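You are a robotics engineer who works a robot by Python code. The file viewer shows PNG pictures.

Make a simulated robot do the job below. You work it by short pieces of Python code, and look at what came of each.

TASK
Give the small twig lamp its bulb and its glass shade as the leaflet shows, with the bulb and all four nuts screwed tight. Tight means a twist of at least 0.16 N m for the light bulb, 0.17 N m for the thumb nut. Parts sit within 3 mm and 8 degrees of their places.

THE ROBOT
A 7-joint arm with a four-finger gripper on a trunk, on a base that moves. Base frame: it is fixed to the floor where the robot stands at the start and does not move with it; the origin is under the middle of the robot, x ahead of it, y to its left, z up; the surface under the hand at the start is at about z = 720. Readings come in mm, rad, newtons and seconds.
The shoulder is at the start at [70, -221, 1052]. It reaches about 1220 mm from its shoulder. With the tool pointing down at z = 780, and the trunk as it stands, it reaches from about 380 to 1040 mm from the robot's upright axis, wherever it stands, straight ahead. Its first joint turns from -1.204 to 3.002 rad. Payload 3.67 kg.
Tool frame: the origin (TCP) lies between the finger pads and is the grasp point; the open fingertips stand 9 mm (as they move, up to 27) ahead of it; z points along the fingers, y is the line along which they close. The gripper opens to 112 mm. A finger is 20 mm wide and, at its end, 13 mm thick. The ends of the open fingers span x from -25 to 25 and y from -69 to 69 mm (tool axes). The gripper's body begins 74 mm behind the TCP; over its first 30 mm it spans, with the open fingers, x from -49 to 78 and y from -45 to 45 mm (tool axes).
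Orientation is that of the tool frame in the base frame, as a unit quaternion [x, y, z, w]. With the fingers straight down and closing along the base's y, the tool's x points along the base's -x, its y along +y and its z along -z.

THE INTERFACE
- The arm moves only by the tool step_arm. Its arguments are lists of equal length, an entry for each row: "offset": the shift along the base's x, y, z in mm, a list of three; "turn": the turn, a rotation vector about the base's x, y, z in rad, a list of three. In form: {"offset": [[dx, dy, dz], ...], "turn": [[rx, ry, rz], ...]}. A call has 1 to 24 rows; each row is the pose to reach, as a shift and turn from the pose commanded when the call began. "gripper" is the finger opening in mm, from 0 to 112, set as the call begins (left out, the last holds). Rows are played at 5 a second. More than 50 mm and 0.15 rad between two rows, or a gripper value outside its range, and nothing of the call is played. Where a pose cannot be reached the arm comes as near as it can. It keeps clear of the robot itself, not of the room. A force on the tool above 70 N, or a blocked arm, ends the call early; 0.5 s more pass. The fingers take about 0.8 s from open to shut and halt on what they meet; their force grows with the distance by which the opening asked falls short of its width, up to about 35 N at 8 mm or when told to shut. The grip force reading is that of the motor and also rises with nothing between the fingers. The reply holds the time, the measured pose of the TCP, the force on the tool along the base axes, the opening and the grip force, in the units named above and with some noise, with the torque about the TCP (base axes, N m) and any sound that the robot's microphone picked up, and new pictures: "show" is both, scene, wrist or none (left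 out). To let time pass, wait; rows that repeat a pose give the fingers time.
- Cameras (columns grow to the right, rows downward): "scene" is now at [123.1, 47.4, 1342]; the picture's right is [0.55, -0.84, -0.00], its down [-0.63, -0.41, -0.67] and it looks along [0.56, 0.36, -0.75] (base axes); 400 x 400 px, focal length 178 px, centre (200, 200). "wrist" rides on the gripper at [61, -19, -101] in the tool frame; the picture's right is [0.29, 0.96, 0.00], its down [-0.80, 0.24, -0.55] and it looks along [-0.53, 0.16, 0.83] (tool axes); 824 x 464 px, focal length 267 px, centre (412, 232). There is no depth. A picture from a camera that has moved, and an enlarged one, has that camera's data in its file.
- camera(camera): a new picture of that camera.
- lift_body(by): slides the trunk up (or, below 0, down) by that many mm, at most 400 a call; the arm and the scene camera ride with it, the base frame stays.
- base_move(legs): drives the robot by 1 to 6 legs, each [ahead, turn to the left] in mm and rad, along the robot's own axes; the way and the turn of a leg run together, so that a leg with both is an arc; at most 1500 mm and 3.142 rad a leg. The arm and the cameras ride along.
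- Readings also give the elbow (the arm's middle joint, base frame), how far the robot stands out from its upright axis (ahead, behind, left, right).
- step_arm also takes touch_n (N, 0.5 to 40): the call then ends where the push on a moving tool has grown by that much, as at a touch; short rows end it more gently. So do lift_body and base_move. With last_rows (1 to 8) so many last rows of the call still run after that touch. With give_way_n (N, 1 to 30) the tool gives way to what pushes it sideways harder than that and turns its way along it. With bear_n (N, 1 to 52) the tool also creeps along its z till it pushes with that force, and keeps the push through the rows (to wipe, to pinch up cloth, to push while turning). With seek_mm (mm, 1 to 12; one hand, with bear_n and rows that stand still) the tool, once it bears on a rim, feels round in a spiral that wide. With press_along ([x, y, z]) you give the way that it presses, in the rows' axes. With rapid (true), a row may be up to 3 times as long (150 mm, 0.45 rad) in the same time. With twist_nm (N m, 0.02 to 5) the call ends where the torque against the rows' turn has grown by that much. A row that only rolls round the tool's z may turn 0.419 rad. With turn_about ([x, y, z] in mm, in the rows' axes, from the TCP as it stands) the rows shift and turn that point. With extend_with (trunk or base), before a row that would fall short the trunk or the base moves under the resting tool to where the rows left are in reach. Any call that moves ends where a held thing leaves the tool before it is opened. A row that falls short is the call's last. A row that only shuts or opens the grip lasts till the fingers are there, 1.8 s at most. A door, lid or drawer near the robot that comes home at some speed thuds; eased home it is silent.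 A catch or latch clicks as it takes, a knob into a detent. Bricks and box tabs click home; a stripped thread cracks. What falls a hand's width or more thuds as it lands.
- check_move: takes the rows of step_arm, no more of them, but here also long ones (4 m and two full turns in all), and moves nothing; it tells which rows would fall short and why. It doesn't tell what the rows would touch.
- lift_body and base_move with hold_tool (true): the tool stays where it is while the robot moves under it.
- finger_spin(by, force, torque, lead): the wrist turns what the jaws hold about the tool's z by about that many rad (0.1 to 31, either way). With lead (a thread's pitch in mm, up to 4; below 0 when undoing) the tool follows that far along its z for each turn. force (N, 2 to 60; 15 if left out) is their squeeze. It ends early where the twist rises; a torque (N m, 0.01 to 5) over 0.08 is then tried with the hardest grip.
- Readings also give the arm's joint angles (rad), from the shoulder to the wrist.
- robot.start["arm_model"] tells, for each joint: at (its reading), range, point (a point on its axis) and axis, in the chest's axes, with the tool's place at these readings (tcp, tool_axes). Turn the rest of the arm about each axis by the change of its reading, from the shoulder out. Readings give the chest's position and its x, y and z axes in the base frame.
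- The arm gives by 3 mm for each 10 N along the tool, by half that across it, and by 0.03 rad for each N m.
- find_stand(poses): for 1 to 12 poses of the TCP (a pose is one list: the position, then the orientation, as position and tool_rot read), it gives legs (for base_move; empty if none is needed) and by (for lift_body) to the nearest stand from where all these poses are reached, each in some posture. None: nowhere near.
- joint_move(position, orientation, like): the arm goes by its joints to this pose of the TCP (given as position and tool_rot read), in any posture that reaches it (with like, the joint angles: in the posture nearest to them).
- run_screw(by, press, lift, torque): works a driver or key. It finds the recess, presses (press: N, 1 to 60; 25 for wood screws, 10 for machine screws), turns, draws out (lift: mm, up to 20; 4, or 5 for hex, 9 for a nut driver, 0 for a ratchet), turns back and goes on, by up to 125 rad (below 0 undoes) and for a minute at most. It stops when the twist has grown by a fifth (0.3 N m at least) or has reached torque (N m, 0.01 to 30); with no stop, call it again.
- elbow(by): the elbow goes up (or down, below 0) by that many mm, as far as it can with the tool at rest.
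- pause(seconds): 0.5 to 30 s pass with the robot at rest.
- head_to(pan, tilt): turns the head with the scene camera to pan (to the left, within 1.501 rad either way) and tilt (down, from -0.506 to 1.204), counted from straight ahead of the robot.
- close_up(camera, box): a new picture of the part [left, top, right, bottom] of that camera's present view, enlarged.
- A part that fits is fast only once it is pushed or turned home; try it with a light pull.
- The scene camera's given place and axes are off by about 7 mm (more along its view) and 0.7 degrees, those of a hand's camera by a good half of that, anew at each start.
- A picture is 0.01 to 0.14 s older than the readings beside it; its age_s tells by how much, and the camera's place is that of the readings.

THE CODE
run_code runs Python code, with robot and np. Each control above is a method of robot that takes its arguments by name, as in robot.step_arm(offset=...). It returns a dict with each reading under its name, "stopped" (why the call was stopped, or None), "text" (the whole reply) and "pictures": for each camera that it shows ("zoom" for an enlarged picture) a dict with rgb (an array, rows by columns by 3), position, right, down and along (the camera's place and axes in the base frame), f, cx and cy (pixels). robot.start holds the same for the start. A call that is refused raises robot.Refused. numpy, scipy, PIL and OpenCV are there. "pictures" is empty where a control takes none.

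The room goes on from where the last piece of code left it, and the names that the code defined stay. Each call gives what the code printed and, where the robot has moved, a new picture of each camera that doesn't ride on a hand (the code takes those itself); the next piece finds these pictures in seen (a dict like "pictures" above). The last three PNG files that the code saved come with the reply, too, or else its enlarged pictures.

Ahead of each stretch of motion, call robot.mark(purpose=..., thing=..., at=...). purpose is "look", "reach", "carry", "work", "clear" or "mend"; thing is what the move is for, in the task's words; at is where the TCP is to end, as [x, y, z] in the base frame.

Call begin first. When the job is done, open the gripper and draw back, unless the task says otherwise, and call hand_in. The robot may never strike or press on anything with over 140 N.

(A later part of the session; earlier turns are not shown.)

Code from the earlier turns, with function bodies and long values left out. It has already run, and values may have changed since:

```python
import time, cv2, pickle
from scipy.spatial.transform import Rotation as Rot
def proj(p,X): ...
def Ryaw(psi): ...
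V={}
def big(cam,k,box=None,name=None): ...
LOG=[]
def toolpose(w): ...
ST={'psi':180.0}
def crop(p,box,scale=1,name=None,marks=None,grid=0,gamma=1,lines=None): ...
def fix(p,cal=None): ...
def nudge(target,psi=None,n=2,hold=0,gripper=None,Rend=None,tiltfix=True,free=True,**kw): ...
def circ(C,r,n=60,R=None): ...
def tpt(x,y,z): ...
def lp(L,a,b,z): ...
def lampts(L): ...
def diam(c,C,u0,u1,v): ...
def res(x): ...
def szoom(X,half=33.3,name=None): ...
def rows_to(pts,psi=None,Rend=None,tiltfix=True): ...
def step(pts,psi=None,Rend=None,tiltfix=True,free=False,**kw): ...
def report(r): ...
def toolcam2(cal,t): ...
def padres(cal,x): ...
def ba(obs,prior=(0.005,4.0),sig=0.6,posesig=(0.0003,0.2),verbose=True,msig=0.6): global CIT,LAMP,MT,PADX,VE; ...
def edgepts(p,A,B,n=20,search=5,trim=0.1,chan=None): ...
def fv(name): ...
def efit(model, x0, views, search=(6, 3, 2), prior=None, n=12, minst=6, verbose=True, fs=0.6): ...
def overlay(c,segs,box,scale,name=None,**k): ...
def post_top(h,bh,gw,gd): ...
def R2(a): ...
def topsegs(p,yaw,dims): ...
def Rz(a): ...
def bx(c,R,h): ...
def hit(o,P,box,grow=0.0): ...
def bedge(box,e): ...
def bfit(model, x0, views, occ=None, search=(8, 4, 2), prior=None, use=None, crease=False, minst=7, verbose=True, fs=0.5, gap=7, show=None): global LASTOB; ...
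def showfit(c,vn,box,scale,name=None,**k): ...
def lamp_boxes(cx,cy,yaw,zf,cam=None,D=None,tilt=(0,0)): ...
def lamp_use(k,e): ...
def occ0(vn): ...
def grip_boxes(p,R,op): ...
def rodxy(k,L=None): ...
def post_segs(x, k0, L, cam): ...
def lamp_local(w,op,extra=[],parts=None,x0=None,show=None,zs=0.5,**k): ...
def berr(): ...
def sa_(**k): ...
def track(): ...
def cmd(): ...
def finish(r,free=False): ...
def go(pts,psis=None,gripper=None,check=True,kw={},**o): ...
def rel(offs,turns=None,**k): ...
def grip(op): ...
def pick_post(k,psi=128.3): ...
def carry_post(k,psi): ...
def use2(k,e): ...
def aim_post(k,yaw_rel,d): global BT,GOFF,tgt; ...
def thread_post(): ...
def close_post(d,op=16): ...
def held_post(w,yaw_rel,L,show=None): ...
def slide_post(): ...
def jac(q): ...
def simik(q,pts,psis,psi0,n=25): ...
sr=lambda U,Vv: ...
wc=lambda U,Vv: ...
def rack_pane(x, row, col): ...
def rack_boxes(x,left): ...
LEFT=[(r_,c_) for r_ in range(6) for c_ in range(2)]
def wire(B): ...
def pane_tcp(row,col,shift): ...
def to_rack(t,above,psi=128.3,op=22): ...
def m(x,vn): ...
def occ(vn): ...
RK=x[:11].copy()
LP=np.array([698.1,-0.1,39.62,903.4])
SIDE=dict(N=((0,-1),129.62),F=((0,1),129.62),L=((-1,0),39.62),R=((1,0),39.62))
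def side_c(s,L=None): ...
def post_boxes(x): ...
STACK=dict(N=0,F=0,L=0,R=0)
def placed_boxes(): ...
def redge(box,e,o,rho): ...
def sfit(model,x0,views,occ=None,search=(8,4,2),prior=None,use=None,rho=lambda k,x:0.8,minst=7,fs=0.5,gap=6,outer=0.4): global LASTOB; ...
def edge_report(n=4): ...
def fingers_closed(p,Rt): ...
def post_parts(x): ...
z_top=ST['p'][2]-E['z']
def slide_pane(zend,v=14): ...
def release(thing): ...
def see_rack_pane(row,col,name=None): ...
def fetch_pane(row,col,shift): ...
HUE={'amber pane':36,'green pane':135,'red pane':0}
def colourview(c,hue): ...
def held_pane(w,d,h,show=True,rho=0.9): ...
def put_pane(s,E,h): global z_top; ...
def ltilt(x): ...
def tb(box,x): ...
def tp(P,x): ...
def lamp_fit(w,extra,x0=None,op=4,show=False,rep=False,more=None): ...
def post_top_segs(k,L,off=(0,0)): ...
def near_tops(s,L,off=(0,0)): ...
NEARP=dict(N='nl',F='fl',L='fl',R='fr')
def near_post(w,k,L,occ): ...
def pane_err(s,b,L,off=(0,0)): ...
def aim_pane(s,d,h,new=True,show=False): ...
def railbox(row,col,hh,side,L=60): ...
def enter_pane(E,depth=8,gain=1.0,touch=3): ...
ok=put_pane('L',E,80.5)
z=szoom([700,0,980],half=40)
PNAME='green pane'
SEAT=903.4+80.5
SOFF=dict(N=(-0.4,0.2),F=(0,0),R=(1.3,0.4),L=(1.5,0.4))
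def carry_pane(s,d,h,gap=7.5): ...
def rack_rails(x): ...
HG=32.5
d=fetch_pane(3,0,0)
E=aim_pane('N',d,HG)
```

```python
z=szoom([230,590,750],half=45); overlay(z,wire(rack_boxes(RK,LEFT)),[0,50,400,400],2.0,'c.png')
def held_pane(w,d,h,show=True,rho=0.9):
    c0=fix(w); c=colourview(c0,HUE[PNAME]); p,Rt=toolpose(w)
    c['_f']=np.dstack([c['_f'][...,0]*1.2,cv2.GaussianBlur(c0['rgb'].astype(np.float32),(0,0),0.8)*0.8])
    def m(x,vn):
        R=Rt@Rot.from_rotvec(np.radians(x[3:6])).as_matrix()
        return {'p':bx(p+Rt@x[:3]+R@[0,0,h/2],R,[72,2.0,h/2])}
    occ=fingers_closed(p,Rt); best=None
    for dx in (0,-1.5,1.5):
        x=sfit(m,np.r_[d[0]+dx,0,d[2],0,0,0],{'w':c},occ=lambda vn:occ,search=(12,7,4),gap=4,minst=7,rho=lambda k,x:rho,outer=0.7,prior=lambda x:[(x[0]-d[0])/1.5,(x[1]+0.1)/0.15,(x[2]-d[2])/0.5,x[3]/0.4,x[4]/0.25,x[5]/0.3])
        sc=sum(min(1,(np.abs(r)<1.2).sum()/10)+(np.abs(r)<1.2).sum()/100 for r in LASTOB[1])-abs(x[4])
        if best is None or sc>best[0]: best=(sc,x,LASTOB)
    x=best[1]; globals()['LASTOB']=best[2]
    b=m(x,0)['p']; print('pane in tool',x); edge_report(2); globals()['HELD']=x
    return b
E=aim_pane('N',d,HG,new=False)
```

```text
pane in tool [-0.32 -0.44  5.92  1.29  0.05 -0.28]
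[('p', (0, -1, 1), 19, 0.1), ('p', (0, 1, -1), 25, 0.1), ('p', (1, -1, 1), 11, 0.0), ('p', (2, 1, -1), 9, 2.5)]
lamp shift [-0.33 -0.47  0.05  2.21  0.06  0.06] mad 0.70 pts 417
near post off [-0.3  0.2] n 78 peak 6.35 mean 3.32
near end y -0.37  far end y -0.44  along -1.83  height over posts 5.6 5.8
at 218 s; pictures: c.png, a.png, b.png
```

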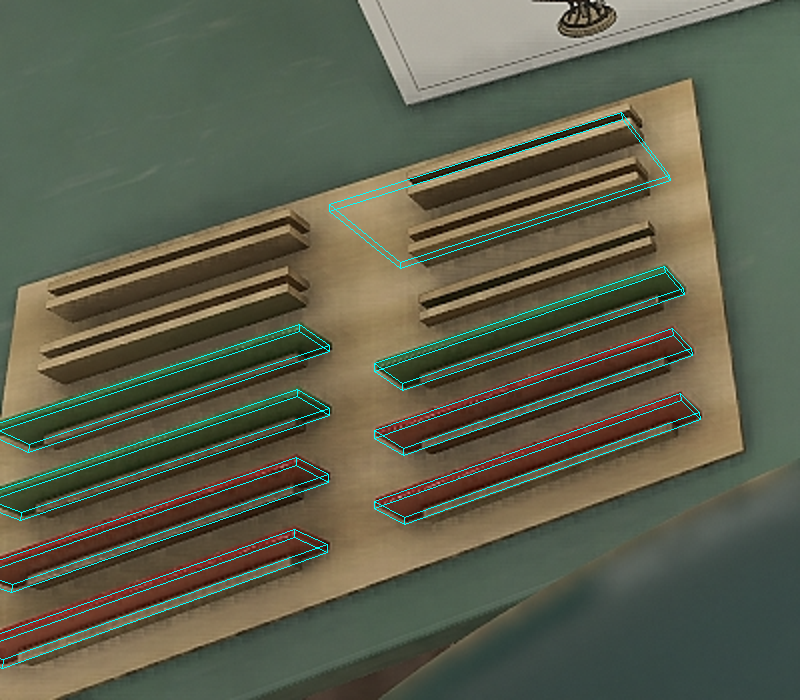

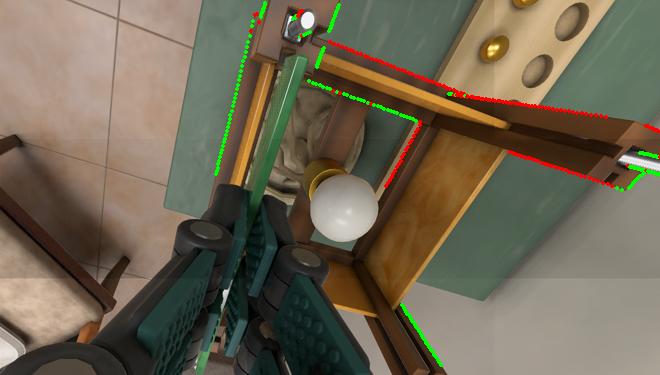

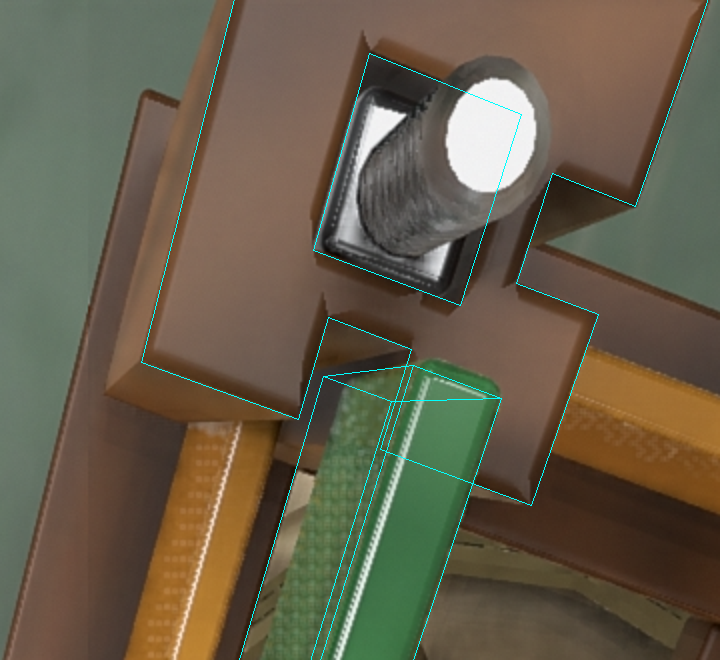

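```python
import inspect
def colourview(c,name):
    f=cv2.GaussianBlur(c['rgb'].astype(np.float32),(0,0),0.9); R_,G_,B_=f[...,0],f[...,1],f[...,2]; S=f.sum(2)+15
    if name=='green pane': s=np.clip(((G_-(R_+B_)/2)/S+0.5*(G_-R_)/S)/0.15,-0.3,1)
    else: s=np.clip(((R_-G_)/S-0.3*(G_-B_)/S-0.06)/0.16,0,1)
    q=dict(c); q['_f']=np.repeat((s*150).astype(np.float32)[...,None],3,2); return q
def held_pane(w,d,h,show=True,rho=0.9):
    c=colourview(fix(w),PNAME); p,Rt=toolpose(w)
    def m(x,vn):
        R=Rt@Rot.from_rotvec(np.radians(x[3:6])).as_matrix()
        return {'p':bx(p+Rt@x[:3]+R@[0,0,h/2],R,[72,2.0,h/2])}
    occ=fingers_closed(p,Rt); best=None
    for dx in (0,-1.5,1.5):
        x=sfit(m,np.r_[d[0]+dx,-0.2,d[2],0,0,0],{'w':c},occ=lambda vn:occ,search=(9,6,4),gap=4,minst=10,rho=lambda k,x:rho,outer=0.8,prior=lambda x:[(x[0]-d[0])/1.5,(x[1]+0.2)/0.15,(x[2]-d[2])/0.5,x[3]/0.4,x[4]/0.25,x[5]/0.3])
        sc=sum(min(1,(np.abs(r)<1.2).sum()/10)+(np.abs(r)<1.2).sum()/100 for r in LASTOB[1])-abs(x[4])
        if best is None or sc>best[0]: best=(sc,x,LASTOB)
    x=best[1]; globals()['LASTOB']=best[2]
    b=m(x,0)['p']; print('pane in tool',x); edge_report(2); globals()['HELD']=x
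    if show:
        u0=int(c['cx']-824); q=dict(c); q['rgb']=np.clip(c['_f']+50,0,255).astype(np.uint8); showfit(q,'w',[u0+700,0,u0+1140,700],1,'c.png')
    return b
E=aim_pane('N',d,HG,new=False,show=True)
```

```text
pane in tool [ 0.27 -0.56  6.5  -0.61  0.25 -0.05]
[('p', (0, -1, 1), 21, -0.3), ('p', (0, 1, -1), 21, -0.1), ('p', (1, -1, 1), 11, 0.0), ('p', (2, 1, -1), 9, -0.0)]
lamp shift [-0.33 -0.47  0.05  2.22  0.06  0.06] mad 0.71 pts 423
near post off [-0.3  0.2] n 81 peak 6.28 mean 3.31
near end y 0.88  far end y 0.24  along -1.14  height over posts 5.3 4.9
at 218 s; pictures: c.png, a.png, b.png
```

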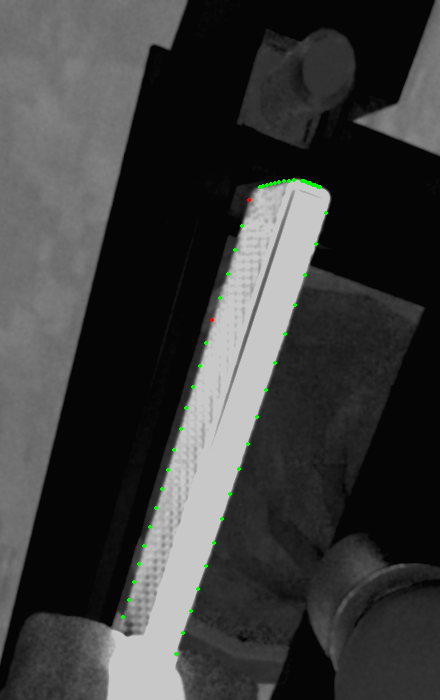

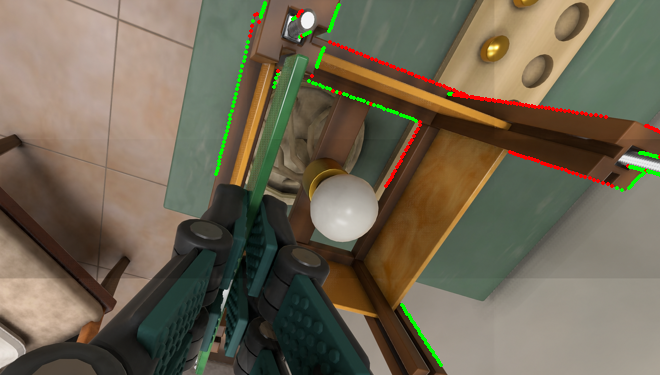

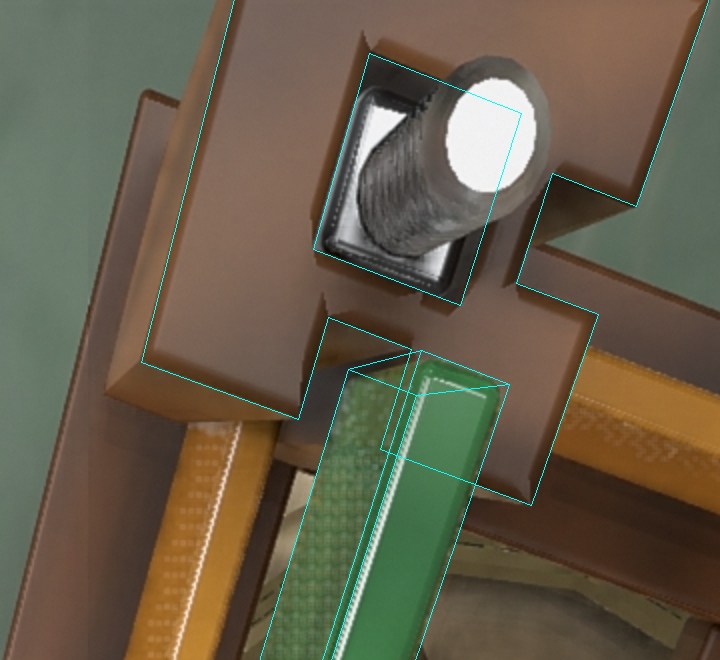

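```python
def put_pane(s,E,h,dz,ybias=0.0):
    global z_top
    E=dict(E); E['y']+=ybias
    zn=LP[3]+150+0.5+h+dz; z_top=0.5*(ST['p'][2]-E['z'])+0.5*zn; E['z']=ST['p'][2]-z_top; room=150-STACK[s]
    r=enter_pane(E,depth=8)
    print('depth %.1f'%(z_top-ST['p'][2]))
    if r['stopped'] or np.abs(r['ft_force']).max()>4: return False
    r=slide_pane(z_top-room-0.5)
    return not r['stopped'] and ST['p'][2]-(z_top-room)<2.5
ok=put_pane('N',E,HG,6.0,-0.2); print(ok)
z=szoom([680,-20,1000],half=34); crop(z,[0,0,400,400],1.8,'a.png')
```

```text
t 219.3 | p [ 635.24  -52.26 1085.17] psi 129.72 tilt [0.31 0.34] | rd [637.5, -52.2, 1085.6] F [1.5, 1.1, -0.1] T [0.04, 0.0, -0.06] open 4.0 gf 32.1
    q [ 2.27  1.6   0.96  2.36  1.62  1.64 -0.83] elbow [ 537. -520. 1268.] 
depth 8.3
t 221.0 | p [ 634.53  -51.47 1027.12] psi 129.74 tilt [0.36 0.32] | rd [637.4, -52.3, 1029.0] F [2.0, 0.6, 12.3] T [0.04, 0.04, -0.1] open 4.0 gf 32.1
    q [ 2.2   1.6   0.88  2.36  1.51  1.54 -0.83] elbow [ 534. -524. 1263.] 
short of seat by 3.6
False
at 221 s; pictures: scene, a.png
```

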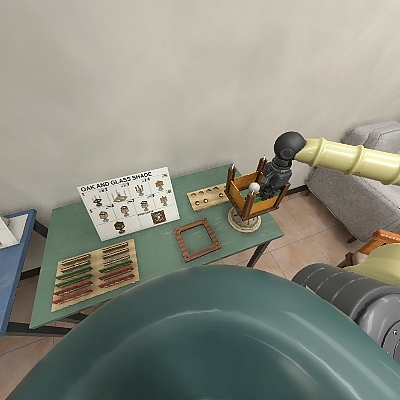

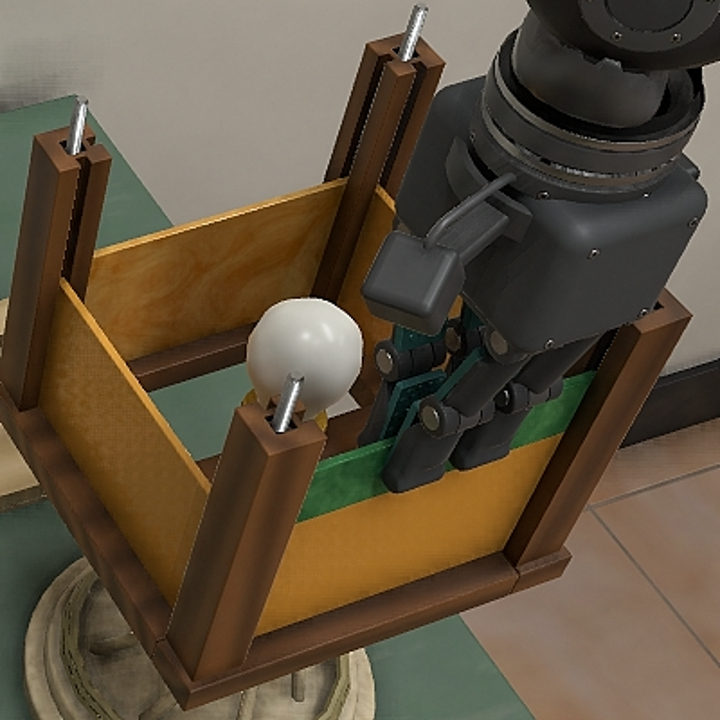

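```python
for s in STACK: STACK[s]=82.
RK[7]=723.6; RK[8:11]=[82,34,34]; HG=34.; SEAT=903.4+82
def pane_tcp(row,col,shift):
    c_,R,h=rack_pane(RK,row,col); t=c_+R[:,0]*shift; t[2]=c_[2]+h[2]+11; return t
def rack_rails(x):
    out=[]; R=Rz(x[2])
    for r_ in range(6):
        for c_ in range(2):
            h=21 if r_>=4 else 12.5
            for s_ in(-1,1): out.append(bx(np.r_[x[:2],x[7]+h/2]+R@[-c_*x[4],(r_-4)*x[3]+s_*4.9,0],R,[60,2.5,h/2]))
    return out
_fetch=fetch_pane
def fetch_pane(row,col,shift):
    d=_fetch(row,col,shift)
    assert ST['r']['opening']<5.5, 'not on the pane'
    return d
STACK['N']+=HG; release(PNAME)
d=fetch_pane(2,0,0); carry_pane('F',d,HG); E=aim_pane('F',d,HG)
```

```text
t 222.5 | p [ 636.41  -52.43 1027.09] psi 129.77 tilt [0.39 0.44] | rd [637.7, -52.3, 1027.4] F [0.6, 0.0, -0.8] T [0.0, 0.02, 0.0] open 20.0 gf 0.0
    q [ 2.2   1.6   0.88  2.36  1.51  1.54 -0.83] elbow [ 534. -524. 1263.] ['mean force: [-0.06, -0.02, 0.84]']
t 227.8 | p [241.04 518.87 764.99] psi 128.18 tilt [-0.16 -0.38] | rd [241.0, 518.7, 766.6] F [0.0, -0.4, 0.0] T [-0.04, 0.0, 0.0] open 20.0 gf 0.1
    q [ 1.58 -0.11  0.97  1.71  1.49  0.98  0.27] elbow [ 540.  256. 1255.] 
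pane [-0.01  0.25  0.29  0.03] score 3.4 top middle in tool [0.31 0.48 7.1 ]
t 228.6 | p [240.36 518.68 764.35] psi 128.19 tilt [-0.27 -0.33] | rd [242.5, 517.7, 765.9] F [-0.4, 0.2, 1.0] T [-0.03, -0.05, -0.02] open 3.9 gf 32.1
    q [ 1.58 -0.11  0.97  1.71  1.49  0.98  0.27] elbow [ 542.  259. 1259.] ['mean force: [0.42, 0.01, 0.0]']
t 233.9 | p [ 759.38   52.61 1099.93] psi 129.64 tilt [-0.31 -0.2 ] | rd [761.0, 52.4, 1101.6] F [-0.2, -0.5, -0.2] T [0.01, -0.01, 0.02] open 3.9 gf 32.3
    q [ 2.16  1.26  0.99  2.01  1.72  1.49 -0.91] elbow [ 624. -406. 1362.] 
pane in tool [ 1.34 -0.2   6.88 -0.34  0.29 -0.1 ]
[('p', (0, -1, 1), 22, 0.0), ('p', (0, 1, -1), 21, 0.1), ('p', (1, -1, 1), 11, -0.3), ('p', (2, 1, -1), 10, 0.6)]
lamp shift [-0.49  0.32 -0.15  0.21  0.07  0.11] mad 0.44 pts 302
near post off [-0.5  0.5] n 93 peak 7.98 mean 3.58
near end y 0.42  far end y 1.11  along 2.23  height over posts 5.8 5.2
at 234 s; pictures: scene, c.png, a.png, b.png
```

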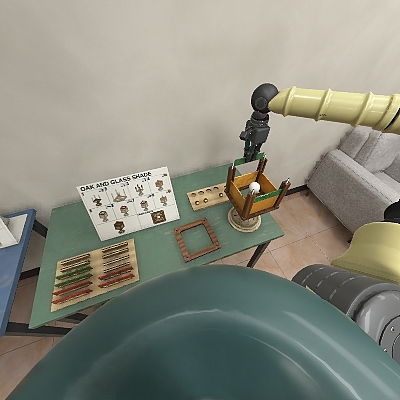

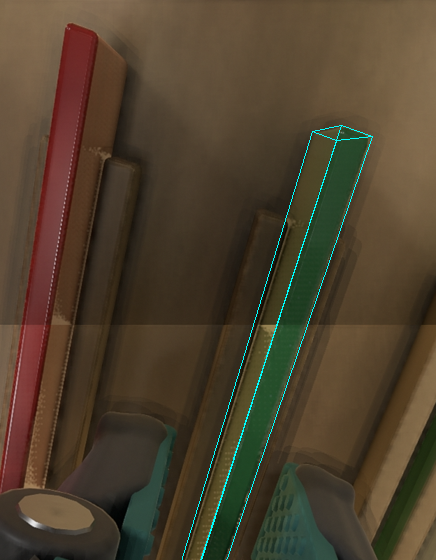

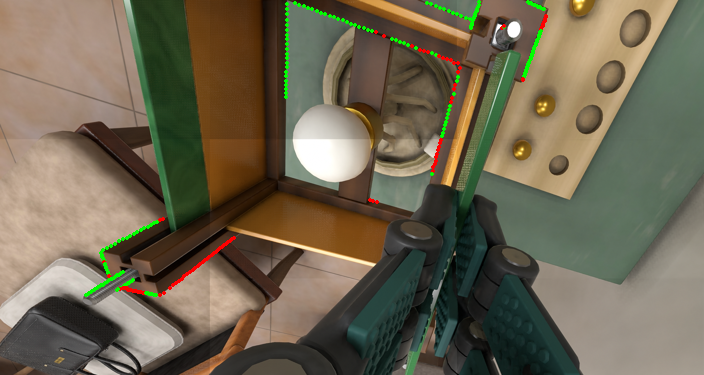

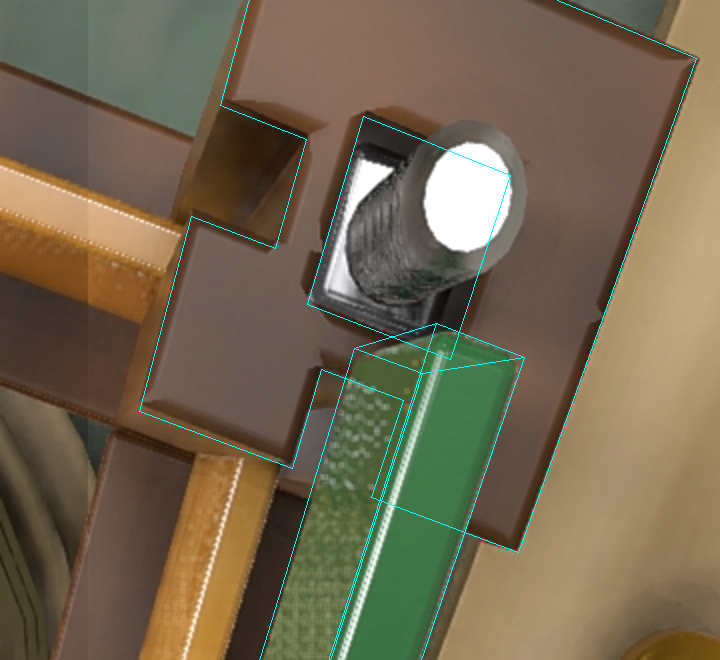

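```python
def put_pane(s,E,h,dz,ybias=0.0):
    global z_top
    E=dict(E); E['y']+=ybias
    zn=LP[3]+150+0.5+h+dz; z_top=0.5*(ST['p'][2]-E['z'])+0.5*zn; E['z']=ST['p'][2]-z_top; room=150-STACK[s]
    r=enter_pane(E,depth=8)
    print('depth %.1f'%(z_top-ST['p'][2]))
    if r['stopped'] or np.abs(r['ft_force']).max()>4: return False
    r=slide_pane(z_top-room)
    return not r['stopped'] and ST['p'][2]-(z_top-room)<2.5
ok=put_pane('F',E,HG,HELD[2],-0.1); print(ok)
z=szoom([700,0,1000],half=36); crop(z,[0,0,400,400],1.6,'a.png')
```

```text
t 235.5 | p [ 761.2    49.82 1086.75] psi 129.72 tilt [-0.28 -0.19] | rd [762.2, 50.8, 1088.0] F [0.0, -0.5, -1.6] T [-0.04, 0.03, -0.02] open 3.9 gf 32.3
    q [ 2.14  1.26  0.98  2.01  1.7   1.47 -0.91] elbow [ 628. -410. 1357.] 
depth 7.9
t 237.2 | p [ 761.04   48.67 1027.75] psi 129.72 tilt [-0.26 -0.15] | rd [762.6, 48.9, 1027.0] F [-0.5, -0.2, 0.4] T [0.01, -0.01, 0.01] open 3.9 gf 31.8
    q [ 2.08  1.26  0.93  2.01  1.64  1.37 -0.9 ] elbow [ 634. -403. 1344.] 
short of seat by 1.1
True
at 237 s; pictures: scene, a.png
```

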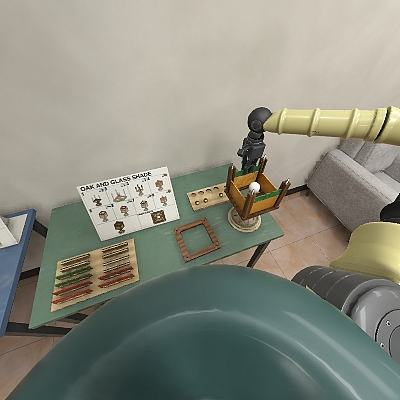

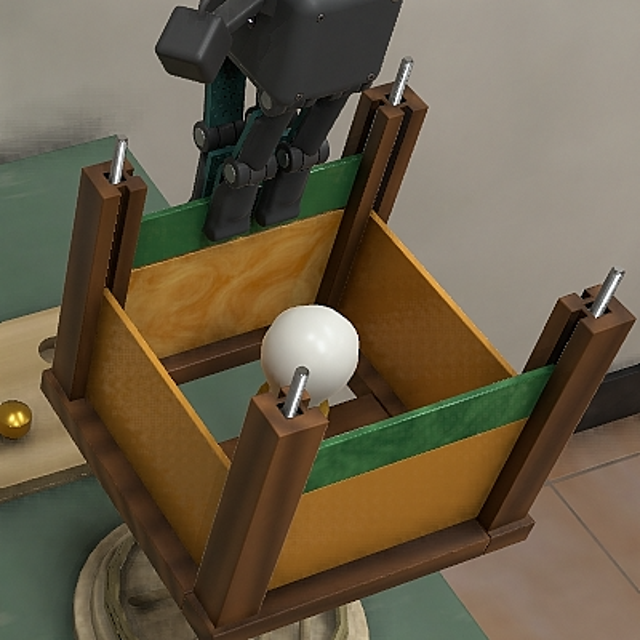

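```python
STACK['F']+=HG; release(PNAME)
d=fetch_pane(3,1,0); carry_pane('R',d,HG); E=aim_pane('R',d,HG)
```

```text
t 237.8 | p [ 760.9    49.81 1025.88] psi 129.77 tilt [-0.29 -0.1 ] | rd [764.1, 50.2, 1028.2] F [0.0, -0.5, 0.3] T [-0.03, 0.01, 0.01] open 19.9 gf 0.1
    q [ 2.08  1.26  0.93  2.01  1.64  1.37 -0.9 ] elbow [ 630. -403. 1345.] ['mean force: [0.06, 0.24, -0.49]']
t 245.5 | p [156.7  683.46 767.5 ] psi 128.20 tilt [0.09 0.11] | rd [159.1, 682.5, 768.3] F [-0.3, 0.8, -0.3] T [0.01, 0.02, -0.02] open 19.9 gf 0.0
    q [ 1.4  -0.36  1.15  1.23  1.53  1.18  0.06] elbow [ 424.  327. 1174.] 
pane [-1.43  0.98  0.26  0.07] score 3.4 top middle in tool [ 0.25 -0.64  9.64]
t 246.4 | p [156.48 683.42 767.3 ] psi 128.23 tilt [0.06 0.07] | rd [158.8, 682.4, 768.1] F [-1.1, -0.9, -0.3] T [-0.03, 0.02, 0.0] open 3.9 gf 32.7
    q [ 1.4  -0.36  1.15  1.23  1.53  1.18  0.06] elbow [ 424.  327. 1174.] ['mean force: [-0.33, -0.12, 0.06]']
t 253.9 | p [ 752.34  -60.76 1104.46] psi 39.66 tilt [ 0.14 -0.18] | rd [752.5, -61.6, 1105.8] F [0.0, -0.9, -0.4] T [0.04, 0.01, 0.01] open 3.9 gf 32.0
    q [2.06 1.52 1.19 2.09 1.64 1.65 0.55] elbow [ 558. -500. 1286.] 
pane in tool [ 0.32 -0.06  9.37  0.05  0.03 -0.04]
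[('p', (0, -1, 1), 22, 0.1), ('p', (0, 1, -1), 19, 0.0), ('p', (1, -1, 1), 11, -0.0), ('p', (2, 1, -1), 10, 0.1)]
lamp shift [ 0.9   0.09 -0.18  0.18  0.14 -0.2 ] mad 0.60 pts 294
near post off [1.  0.8] n 103 peak 7.48 mean 3.09
near end y 0.55  far end y 1.21  along 2.08  height over posts 7.2 7.7
at 254 s; pictures: scene, c.png, a.png, b.png
```

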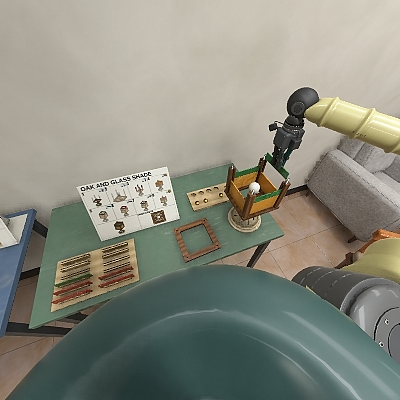

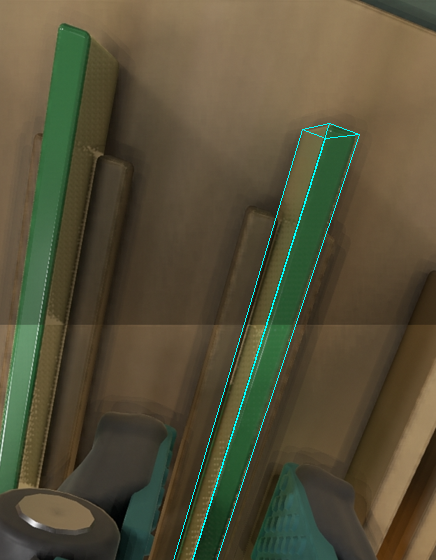

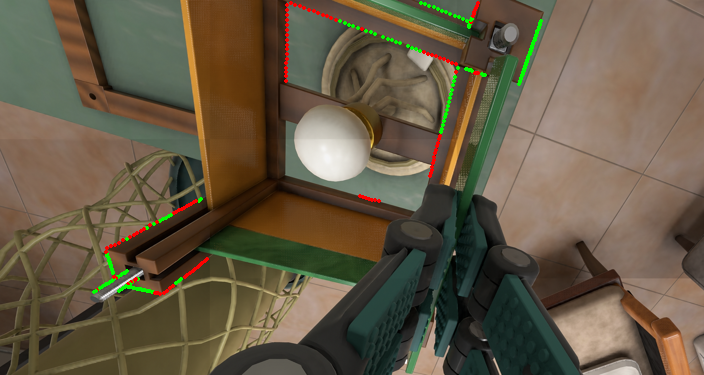

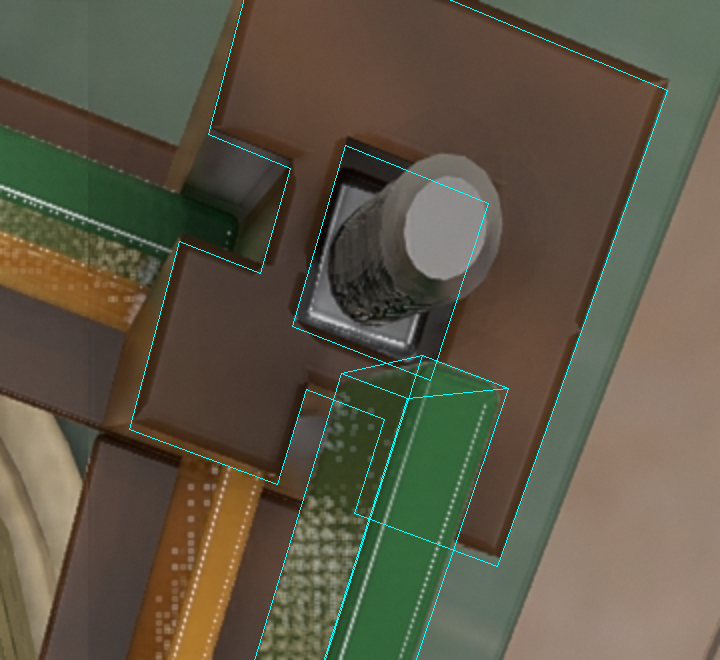

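```python
def aim_pane(s,d,h,new=True,show=False):
    w=big('wrist',4,[0,0,618,348] if s in 'FR' else [206,0,824,348],'wP') if new else V['wP']; c=fix(w)
    b=held_pane(w,d,h,show=show)
    L_=lamp_fit(w,[b]); u0=c['cx']-824
    off=near_post(w,NEARP[s],L_,[b]); use=off*0.92 if np.abs(off).max()<1.9 else np.zeros(2)
    E=pane_err(s,b,L_,use)
    overlay(c,near_tops(s,L_,use)+wire({'p':b}),[u0+780,0,u0+1140,330],1.8,'b.png')
    return E
E['x']-=0.3
ok=put_pane('R',E,HG,HELD[2],-0.05); print(ok)
z=szoom([700,0,1000],half=36); crop(z,[0,0,400,400],1.4,'a.png')
if ok:
    STACK['R']+=HG; release(PNAME)
    d=fetch_pane(2,1,0); carry_pane('L',d,HG); E=aim_pane('L',d,HG)
```

```text
t 255.5 | p [ 749.84  -61.94 1089.15] psi 39.09 tilt [ 0.1  -0.02] | rd [750.0, -63.4, 1089.9] F [-0.2, -0.4, -1.1] T [0.01, -0.05, -0.01] open 3.9 gf 32.7
    q [2.04 1.53 1.17 2.1  1.62 1.62 0.55] elbow [ 559. -502. 1284.] 
depth 8.0
t 257.2 | p [ 749.69  -61.65 1028.82] psi 39.04 tilt [ 0.09 -0.1 ] | rd [751.0, -63.5, 1030.0] F [0.8, -0.4, -0.2] T [0.03, 0.0, 0.03] open 3.9 gf 32.7
    q [1.99 1.53 1.1  2.1  1.55 1.52 0.56] elbow [ 557. -503. 1276.] 
short of seat by -0.3
True
t 257.8 | p [ 749.63  -62.14 1030.14] psi 39.14 tilt [ 0.01 -0.17] | rd [750.9, -62.7, 1030.5] F [0.4, 0.5, 0.6] T [0.02, -0.01, 0.02] open 19.8 gf 0.1
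    q [1.99 1.53 1.1  2.1  1.56 1.52 0.55] elbow [ 557. -503. 1276.] ['mean force: [0.33, 0.04, -0.09]']
t 265.5 | p [127.56 659.54 768.79] psi 128.13 tilt [-0.31  0.19] | rd [129.6, 658.2, 770.0] F [0.0, 0.1, 0.0] T [0.03, -0.02, -0.02] open 19.8 gf 0.1
    q [ 1.4  -0.36  1.14  1.3   1.51  1.17  0.14] elbow [ 424.  329. 1177.] 
pane [-1.06 -0.21  0.32  0.05] score 3.5 top middle in tool [ 0.54  1.91 10.87]
t 266.1 | p [129.63 660.39 769.9 ] psi 128.09 tilt [-0.31  0.18] | rd [131.6, 659.8, 769.8] F [0.9, 0.8, 2.2] T [0.02, -0.06, 0.01] open 4.2 gf 32.0
    q [ 1.4  -0.36  1.14  1.3   1.51  1.17  0.14] elbow [ 423.  325. 1181.] ['mean force: [0.35, 0.82, 1.5]']
t 271.9 | p [ 648.41   62.48 1107.02] psi 39.77 tilt [-0.05 -0.11] | rd [648.8, 61.8, 1107.1] F [-0.1, -0.6, 0.6] T [-0.01, 0.04, -0.02] open 4.2 gf 32.4
    q [1.98 1.31 1.25 2.25 1.69 1.56 0.9 ] elbow [ 622. -418. 1332.] 
pane in tool [ 0.98 -0.18 10.75 -0.06 -0.07 -0.02]
[('p', (0, -1, 1), 22, 0.1), ('p', (0, 1, -1), 21, 0.1), ('p', (1, -1, 1), 11, -0.1), ('p', (2, 1, -1), 10, 0.1)]
lamp shift [ 0.99  0.52  0.19  1.31 -0.05  0.09] mad 0.51 pts 346
near post off [0.2 0.3] n 91 peak 6.56 mean 3.13
near end y -0.11  far end y -0.16  along 1.32  height over posts 7.4 7.6
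at 272 s; pictures: scene, a.png, c.png, b.png
```

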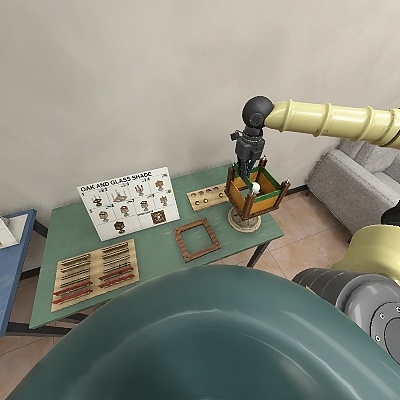

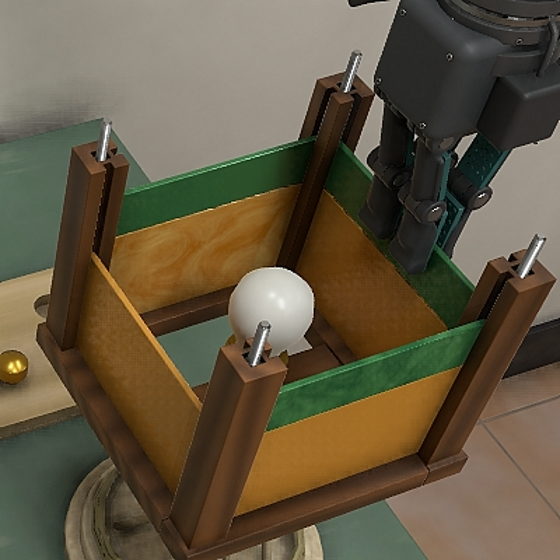

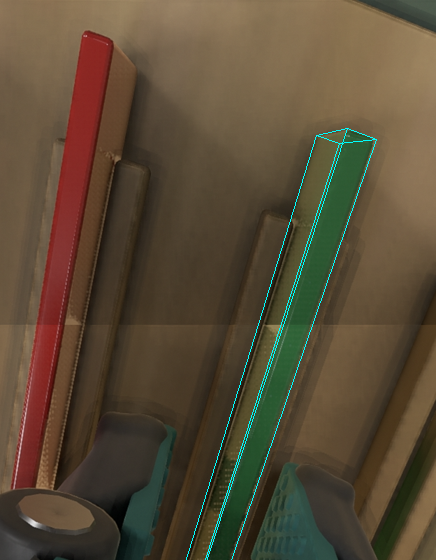

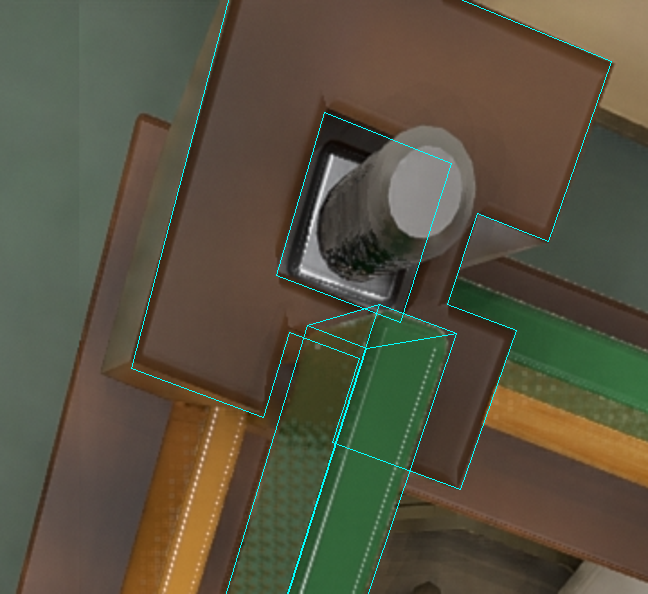

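```python
ok=put_pane('L',E,HG,HELD[2],-0.05); print(ok)
z=szoom([700,0,1000],half=36); crop(z,[0,0,400,400],1.4,'a.png')
if ok:
    STACK['L']+=HG; release(PNAME)
    PNAME='red pane'; SEAT=903.4+116
    d=fetch_pane(1,0,0); carry_pane('N',d,HG); E=aim_pane('N',d,HG,show=True)
```

```text
t 273.3 | p [ 648.37   61.9  1099.07] psi 39.83 tilt [ 0.07 -0.03] | rd [648.6, 59.5, 1099.9] F [0.3, 0.1, -0.5] T [0.02, -0.02, -0.04] open 4.2 gf 32.4
    q [1.97 1.31 1.24 2.26 1.68 1.55 0.9 ] elbow [ 623. -422. 1326.] ["stopped in row 5: the force on the tool changed by as much as was asked; the commanded pose now lies on the row's line, as far along as the tool got"]
depth -0.0
False
at 273 s; pictures: scene, a.png
```

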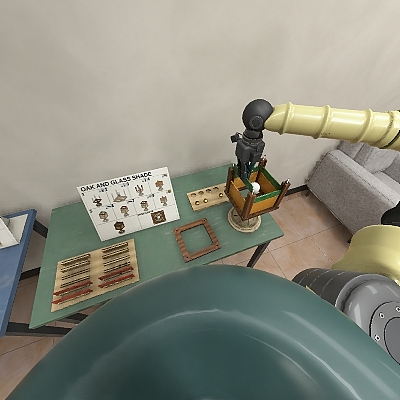

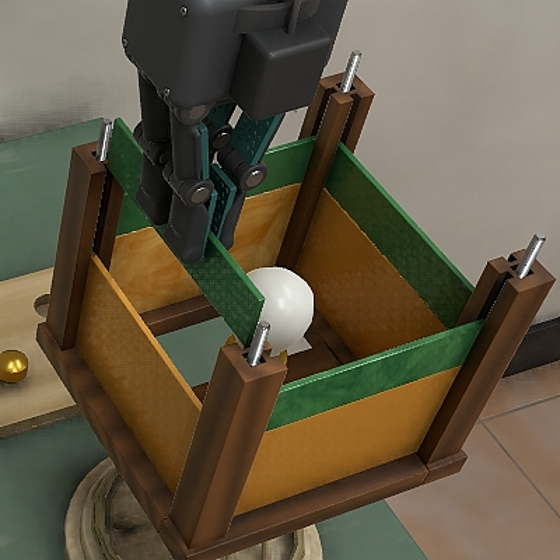

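```python
E=aim_pane('L',d,HG)
z=szoom(side_c('L'),half=33.3); crop(z,[100,100,300,300],4,'c.png')
```

```text
pane in tool [ 0.97 -0.13 10.54  0.04 -0.21 -0.09]
[('p', (0, -1, 1), 22, 0.1), ('p', (0, 1, -1), 20, 0.1), ('p', (1, -1, 1), 11, -0.1), ('p', (2, 1, -1), 10, 0.1)]
lamp shift [-0.39  0.12  0.02  0.69  0.16 -0.17] mad 0.51 pts 200
near post off [2.  1.7] n 88 peak 5.92 mean 2.69
near end y 0.41  far end y 1.11  along 2.35  height over posts -0.1 0.9
at 273 s; pictures: b.png, c.png
```

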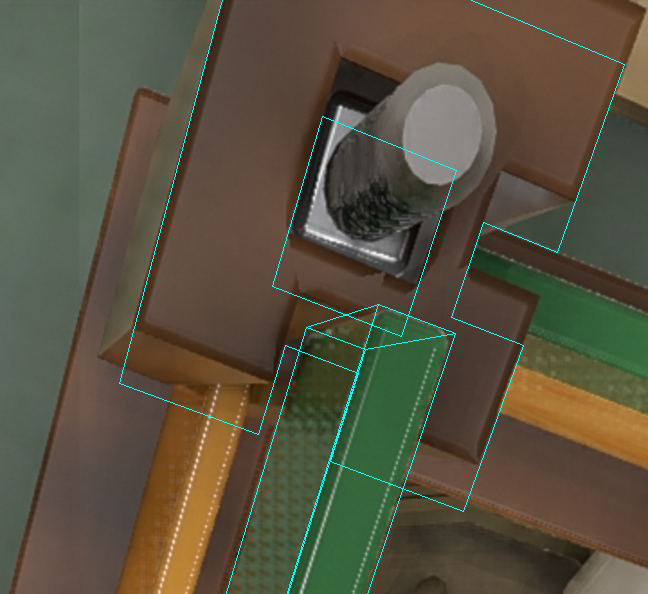

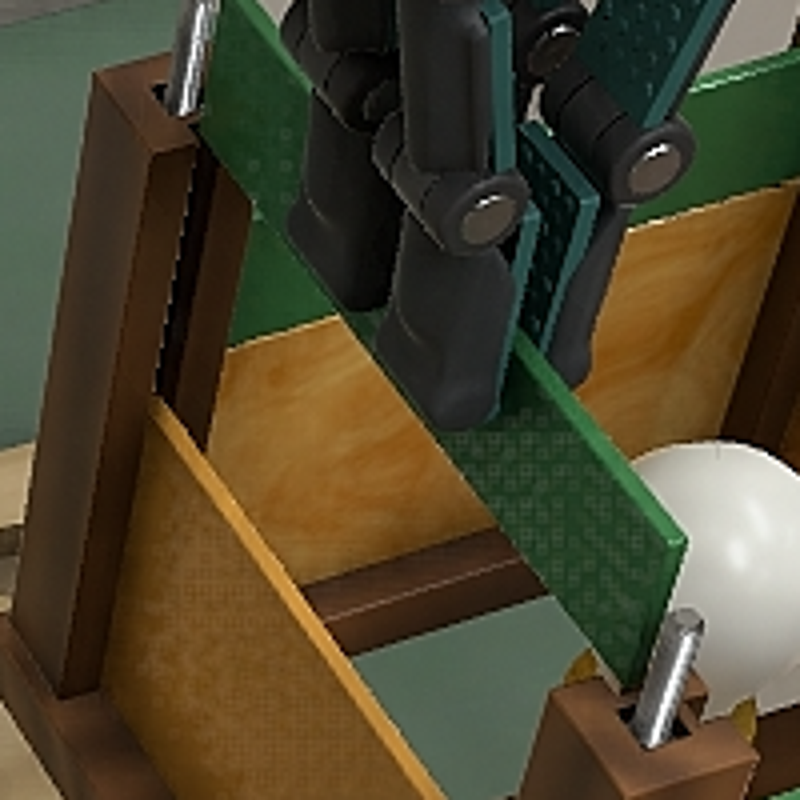

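```python
def near_post(w,k,L,occ,rng=4.0):
    c=fix(w); H,W=c['rgb'].shape[:2]; S=post_top_segs(k,L)
    stud=bx(tp(np.r_[rodxy(k,L),L[3]+163],L),np.eye(3),[3,3,13]); pts=[];nrm=[]
    for i,(A,Bq) in S.items():
        if i>=12: continue
        n=max(2,int(np.linalg.norm(Bq-A)/0.8)); P=A+np.linspace(0.8/np.linalg.norm(Bq-A),1-0.8/np.linalg.norm(Bq-A),n)[:,None]*(Bq-A); Q=proj(c,P)
        ok=(Q[:,1]>6)&(Q[:,1]<H-6)
        for b in occ+[stud]: ok&=~hit(c['position'],P,b,0.6)
        d=(Bq-A)/np.linalg.norm(Bq-A)
        for X in P[ok]: pts.append(X); nrm.append([d[1],-d[0],0])
    pts=np.array(pts); nrm=np.array(nrm); img=cv2.GaussianBlur(c['rgb'].astype(np.float32),(0,0),0.8)
    def samp(P):
        Q=(proj(c,P)-0.5).astype(np.float32); return cv2.remap(img,Q[None,:,0],Q[None,:,1],cv2.INTER_LINEAR)[0]
    g=np.arange(-rng,rng+0.01,0.1); S_=np.zeros((len(g),len(g)))
    for a,dx in enumerate(g):
        for b_,dy in enumerate(g):
            P=pts+[dx,dy,0]; S_[a,b_]=np.sqrt(np.linalg.norm(samp(P+0.2*nrm)-samp(P-0.2*nrm),axis=1)).mean()
    a,b_=np.unravel_index(S_.argmax(),S_.shape); print('near post off',np.array([g[a],g[b_]]),'n',len(pts),'peak %.2f mean %.2f'%(S_.max(),S_.mean())); return np.array([g[a],g[b_]])
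def aim_pane(s,d,h,new=True,show=False):
    w=big('wrist',4,[0,0,618,348] if s in 'FR' else [206,0,824,348],'wP') if new else V['wP']; c=fix(w)
    b=held_pane(w,d,h,show=show); u0=c['cx']-824
    L0=np.r_[LP,0,0]; L0[3]+=0.5; L0[:2]+=near_post(w,NEARP[s],L0,[b])
    L_=lamp_fit(w,[b],x0=L0)
    off=near_post(w,NEARP[s],L_,[b],2.5); use=off*0.95
    E=pane_err(s,b,L_,use)
    overlay(c,near_tops(s,L_,use)+wire({'p':b}),[u0+780,0,u0+1140,330],1.8,'b.png')
    return E
E=aim_pane('L',d,HG,new=False)
```

```text
pane in tool [ 0.97 -0.13 10.54  0.04 -0.21 -0.09]
[('p', (0, -1, 1), 22, 0.1), ('p', (0, 1, -1), 20, 0.1), ('p', (1, -1, 1), 11, -0.1), ('p', (2, 1, -1), 10, 0.1)]
near post off [1.7 1.9] n 90 peak 6.00 mean 2.38
lamp shift [1.98 1.8  0.16 1.11 0.02 0.08] mad 0.69 pts 349
near post off [0.  0.1] n 80 peak 6.55 mean 2.89
near end y 0.44  far end y 0.79  along -0.42  height over posts -0.2 0.1
at 273 s; pictures: b.png
```

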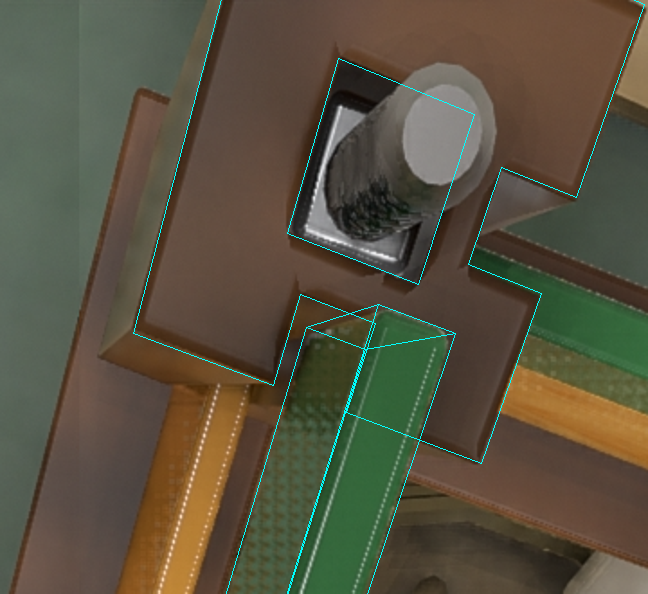

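```python
E['x']-=0.2
ok=put_pane('L',E,HG,HELD[2],0); print(ok)
z=szoom([700,0,1000],half=36); crop(z,[0,0,400,400],1.4,'a.png')
if ok:
    STACK['L']+=HG; release(PNAME)
    PNAME='red pane'; SEAT=903.4+116
    d=fetch_pane(1,0,0); carry_pane('N',d,HG); E=aim_pane('N',d,HG,show=True)
```

```text
t 274.6 | p [ 648.3    62.14 1100.03] psi 39.80 tilt [ 0.05 -0.18] | rd [648.7, 60.8, 1098.9] F [-0.1, 0.7, -0.4] T [-0.01, 0.01, 0.04] open 4.2 gf 32.1
    q [1.97 1.31 1.23 2.25 1.68 1.55 0.9 ] elbow [ 626. -418. 1330.] ["stopped in row 4: the force on the tool changed by as much as was asked; the commanded pose now lies on the row's line, as far along as the tool got"]
depth -1.2
False
at 275 s; pictures: scene, a.png
```

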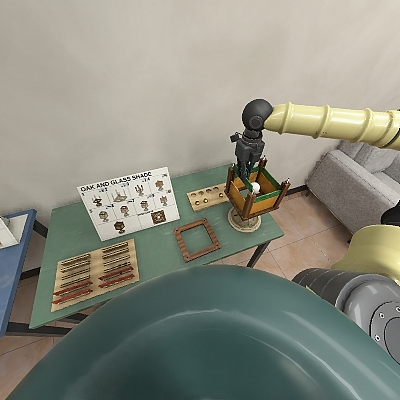

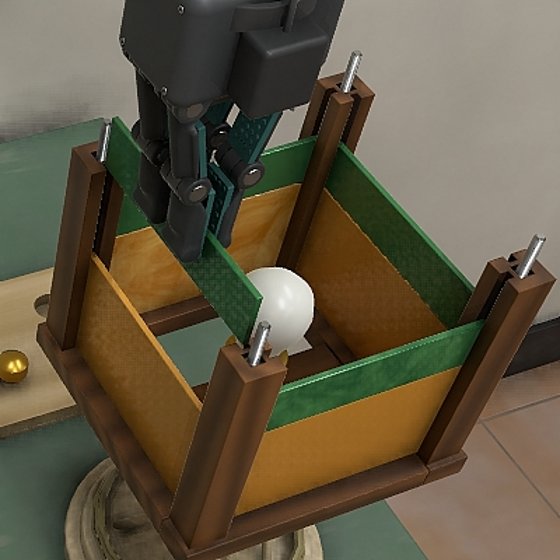

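```python
E=aim_pane('L',d,HG)
z=szoom(np.r_[rodxy('nl'),1055],half=33.3); crop(z,[160,160,240,240],10,'c.png',gamma=0.7)
w=V['wP']; crop(w,[520,800,1020,1300],1.6,'a.png',gamma=0.7)
print(LOG[-1]['text'])
```

```text
pane in tool [ 1.06 -0.23 10.7  -0.15 -0.21  0.05]
[('p', (0, -1, 1), 22, 0.0), ('p', (0, 1, -1), 21, 0.1), ('p', (1, -1, 1), 11, -1.0), ('p', (2, 1, -1), 10, 0.3)]
near post off [1.1 0.8] n 89 peak 6.96 mean 2.46
lamp shift [ 1.05  0.43  0.22  2.08 -0.12  0.01] mad 0.51 pts 347
near post off [0.3 0.3] n 86 peak 7.53 mean 2.96
near end y 0.10  far end y -0.12  along 1.03  height over posts -0.3 0.2
clock: 274.6
position: [648.7, 60.8, 1098.9]
tool_rot: [0.94, 0.341, 0.0, 0.001]
ft_force: [-0.1, 0.7, -0.4]
ft_torque: [-0.01, 0.01, 0.04]
opening: 4.2
grasp_force: 32.1
joint angles: [1.972, 1.311, 1.234, 2.253, 1.681, 1.55, 0.901]
elbow: [625.8, -418.0, 1329.6]
joints allow a turn about the tool's z of: [2.094, -3.84]
trunk travel left (down, up): [-723.0, 117.0]
robot x, y, heading: [4.1, -1.7, 0.673]
stands out: [634.0, 280.0, 300.0, 802.0]
chest position: [0.3, 0.1, 1275.1]
chest axes: [[0.7836, 0.6212, -0.0002], [-0.6212, 0.7836, 0.0006], [0.0005, -0.0003, 1.0]]
head pan, tilt: [-0.351, 0.899]
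stopped in row 4: the force on the tool changed by as much as was asked; the commanded pose now lies on the row's line, as far along as the tool got
at 275 s; pictures: b.png, c.png, a.png
```

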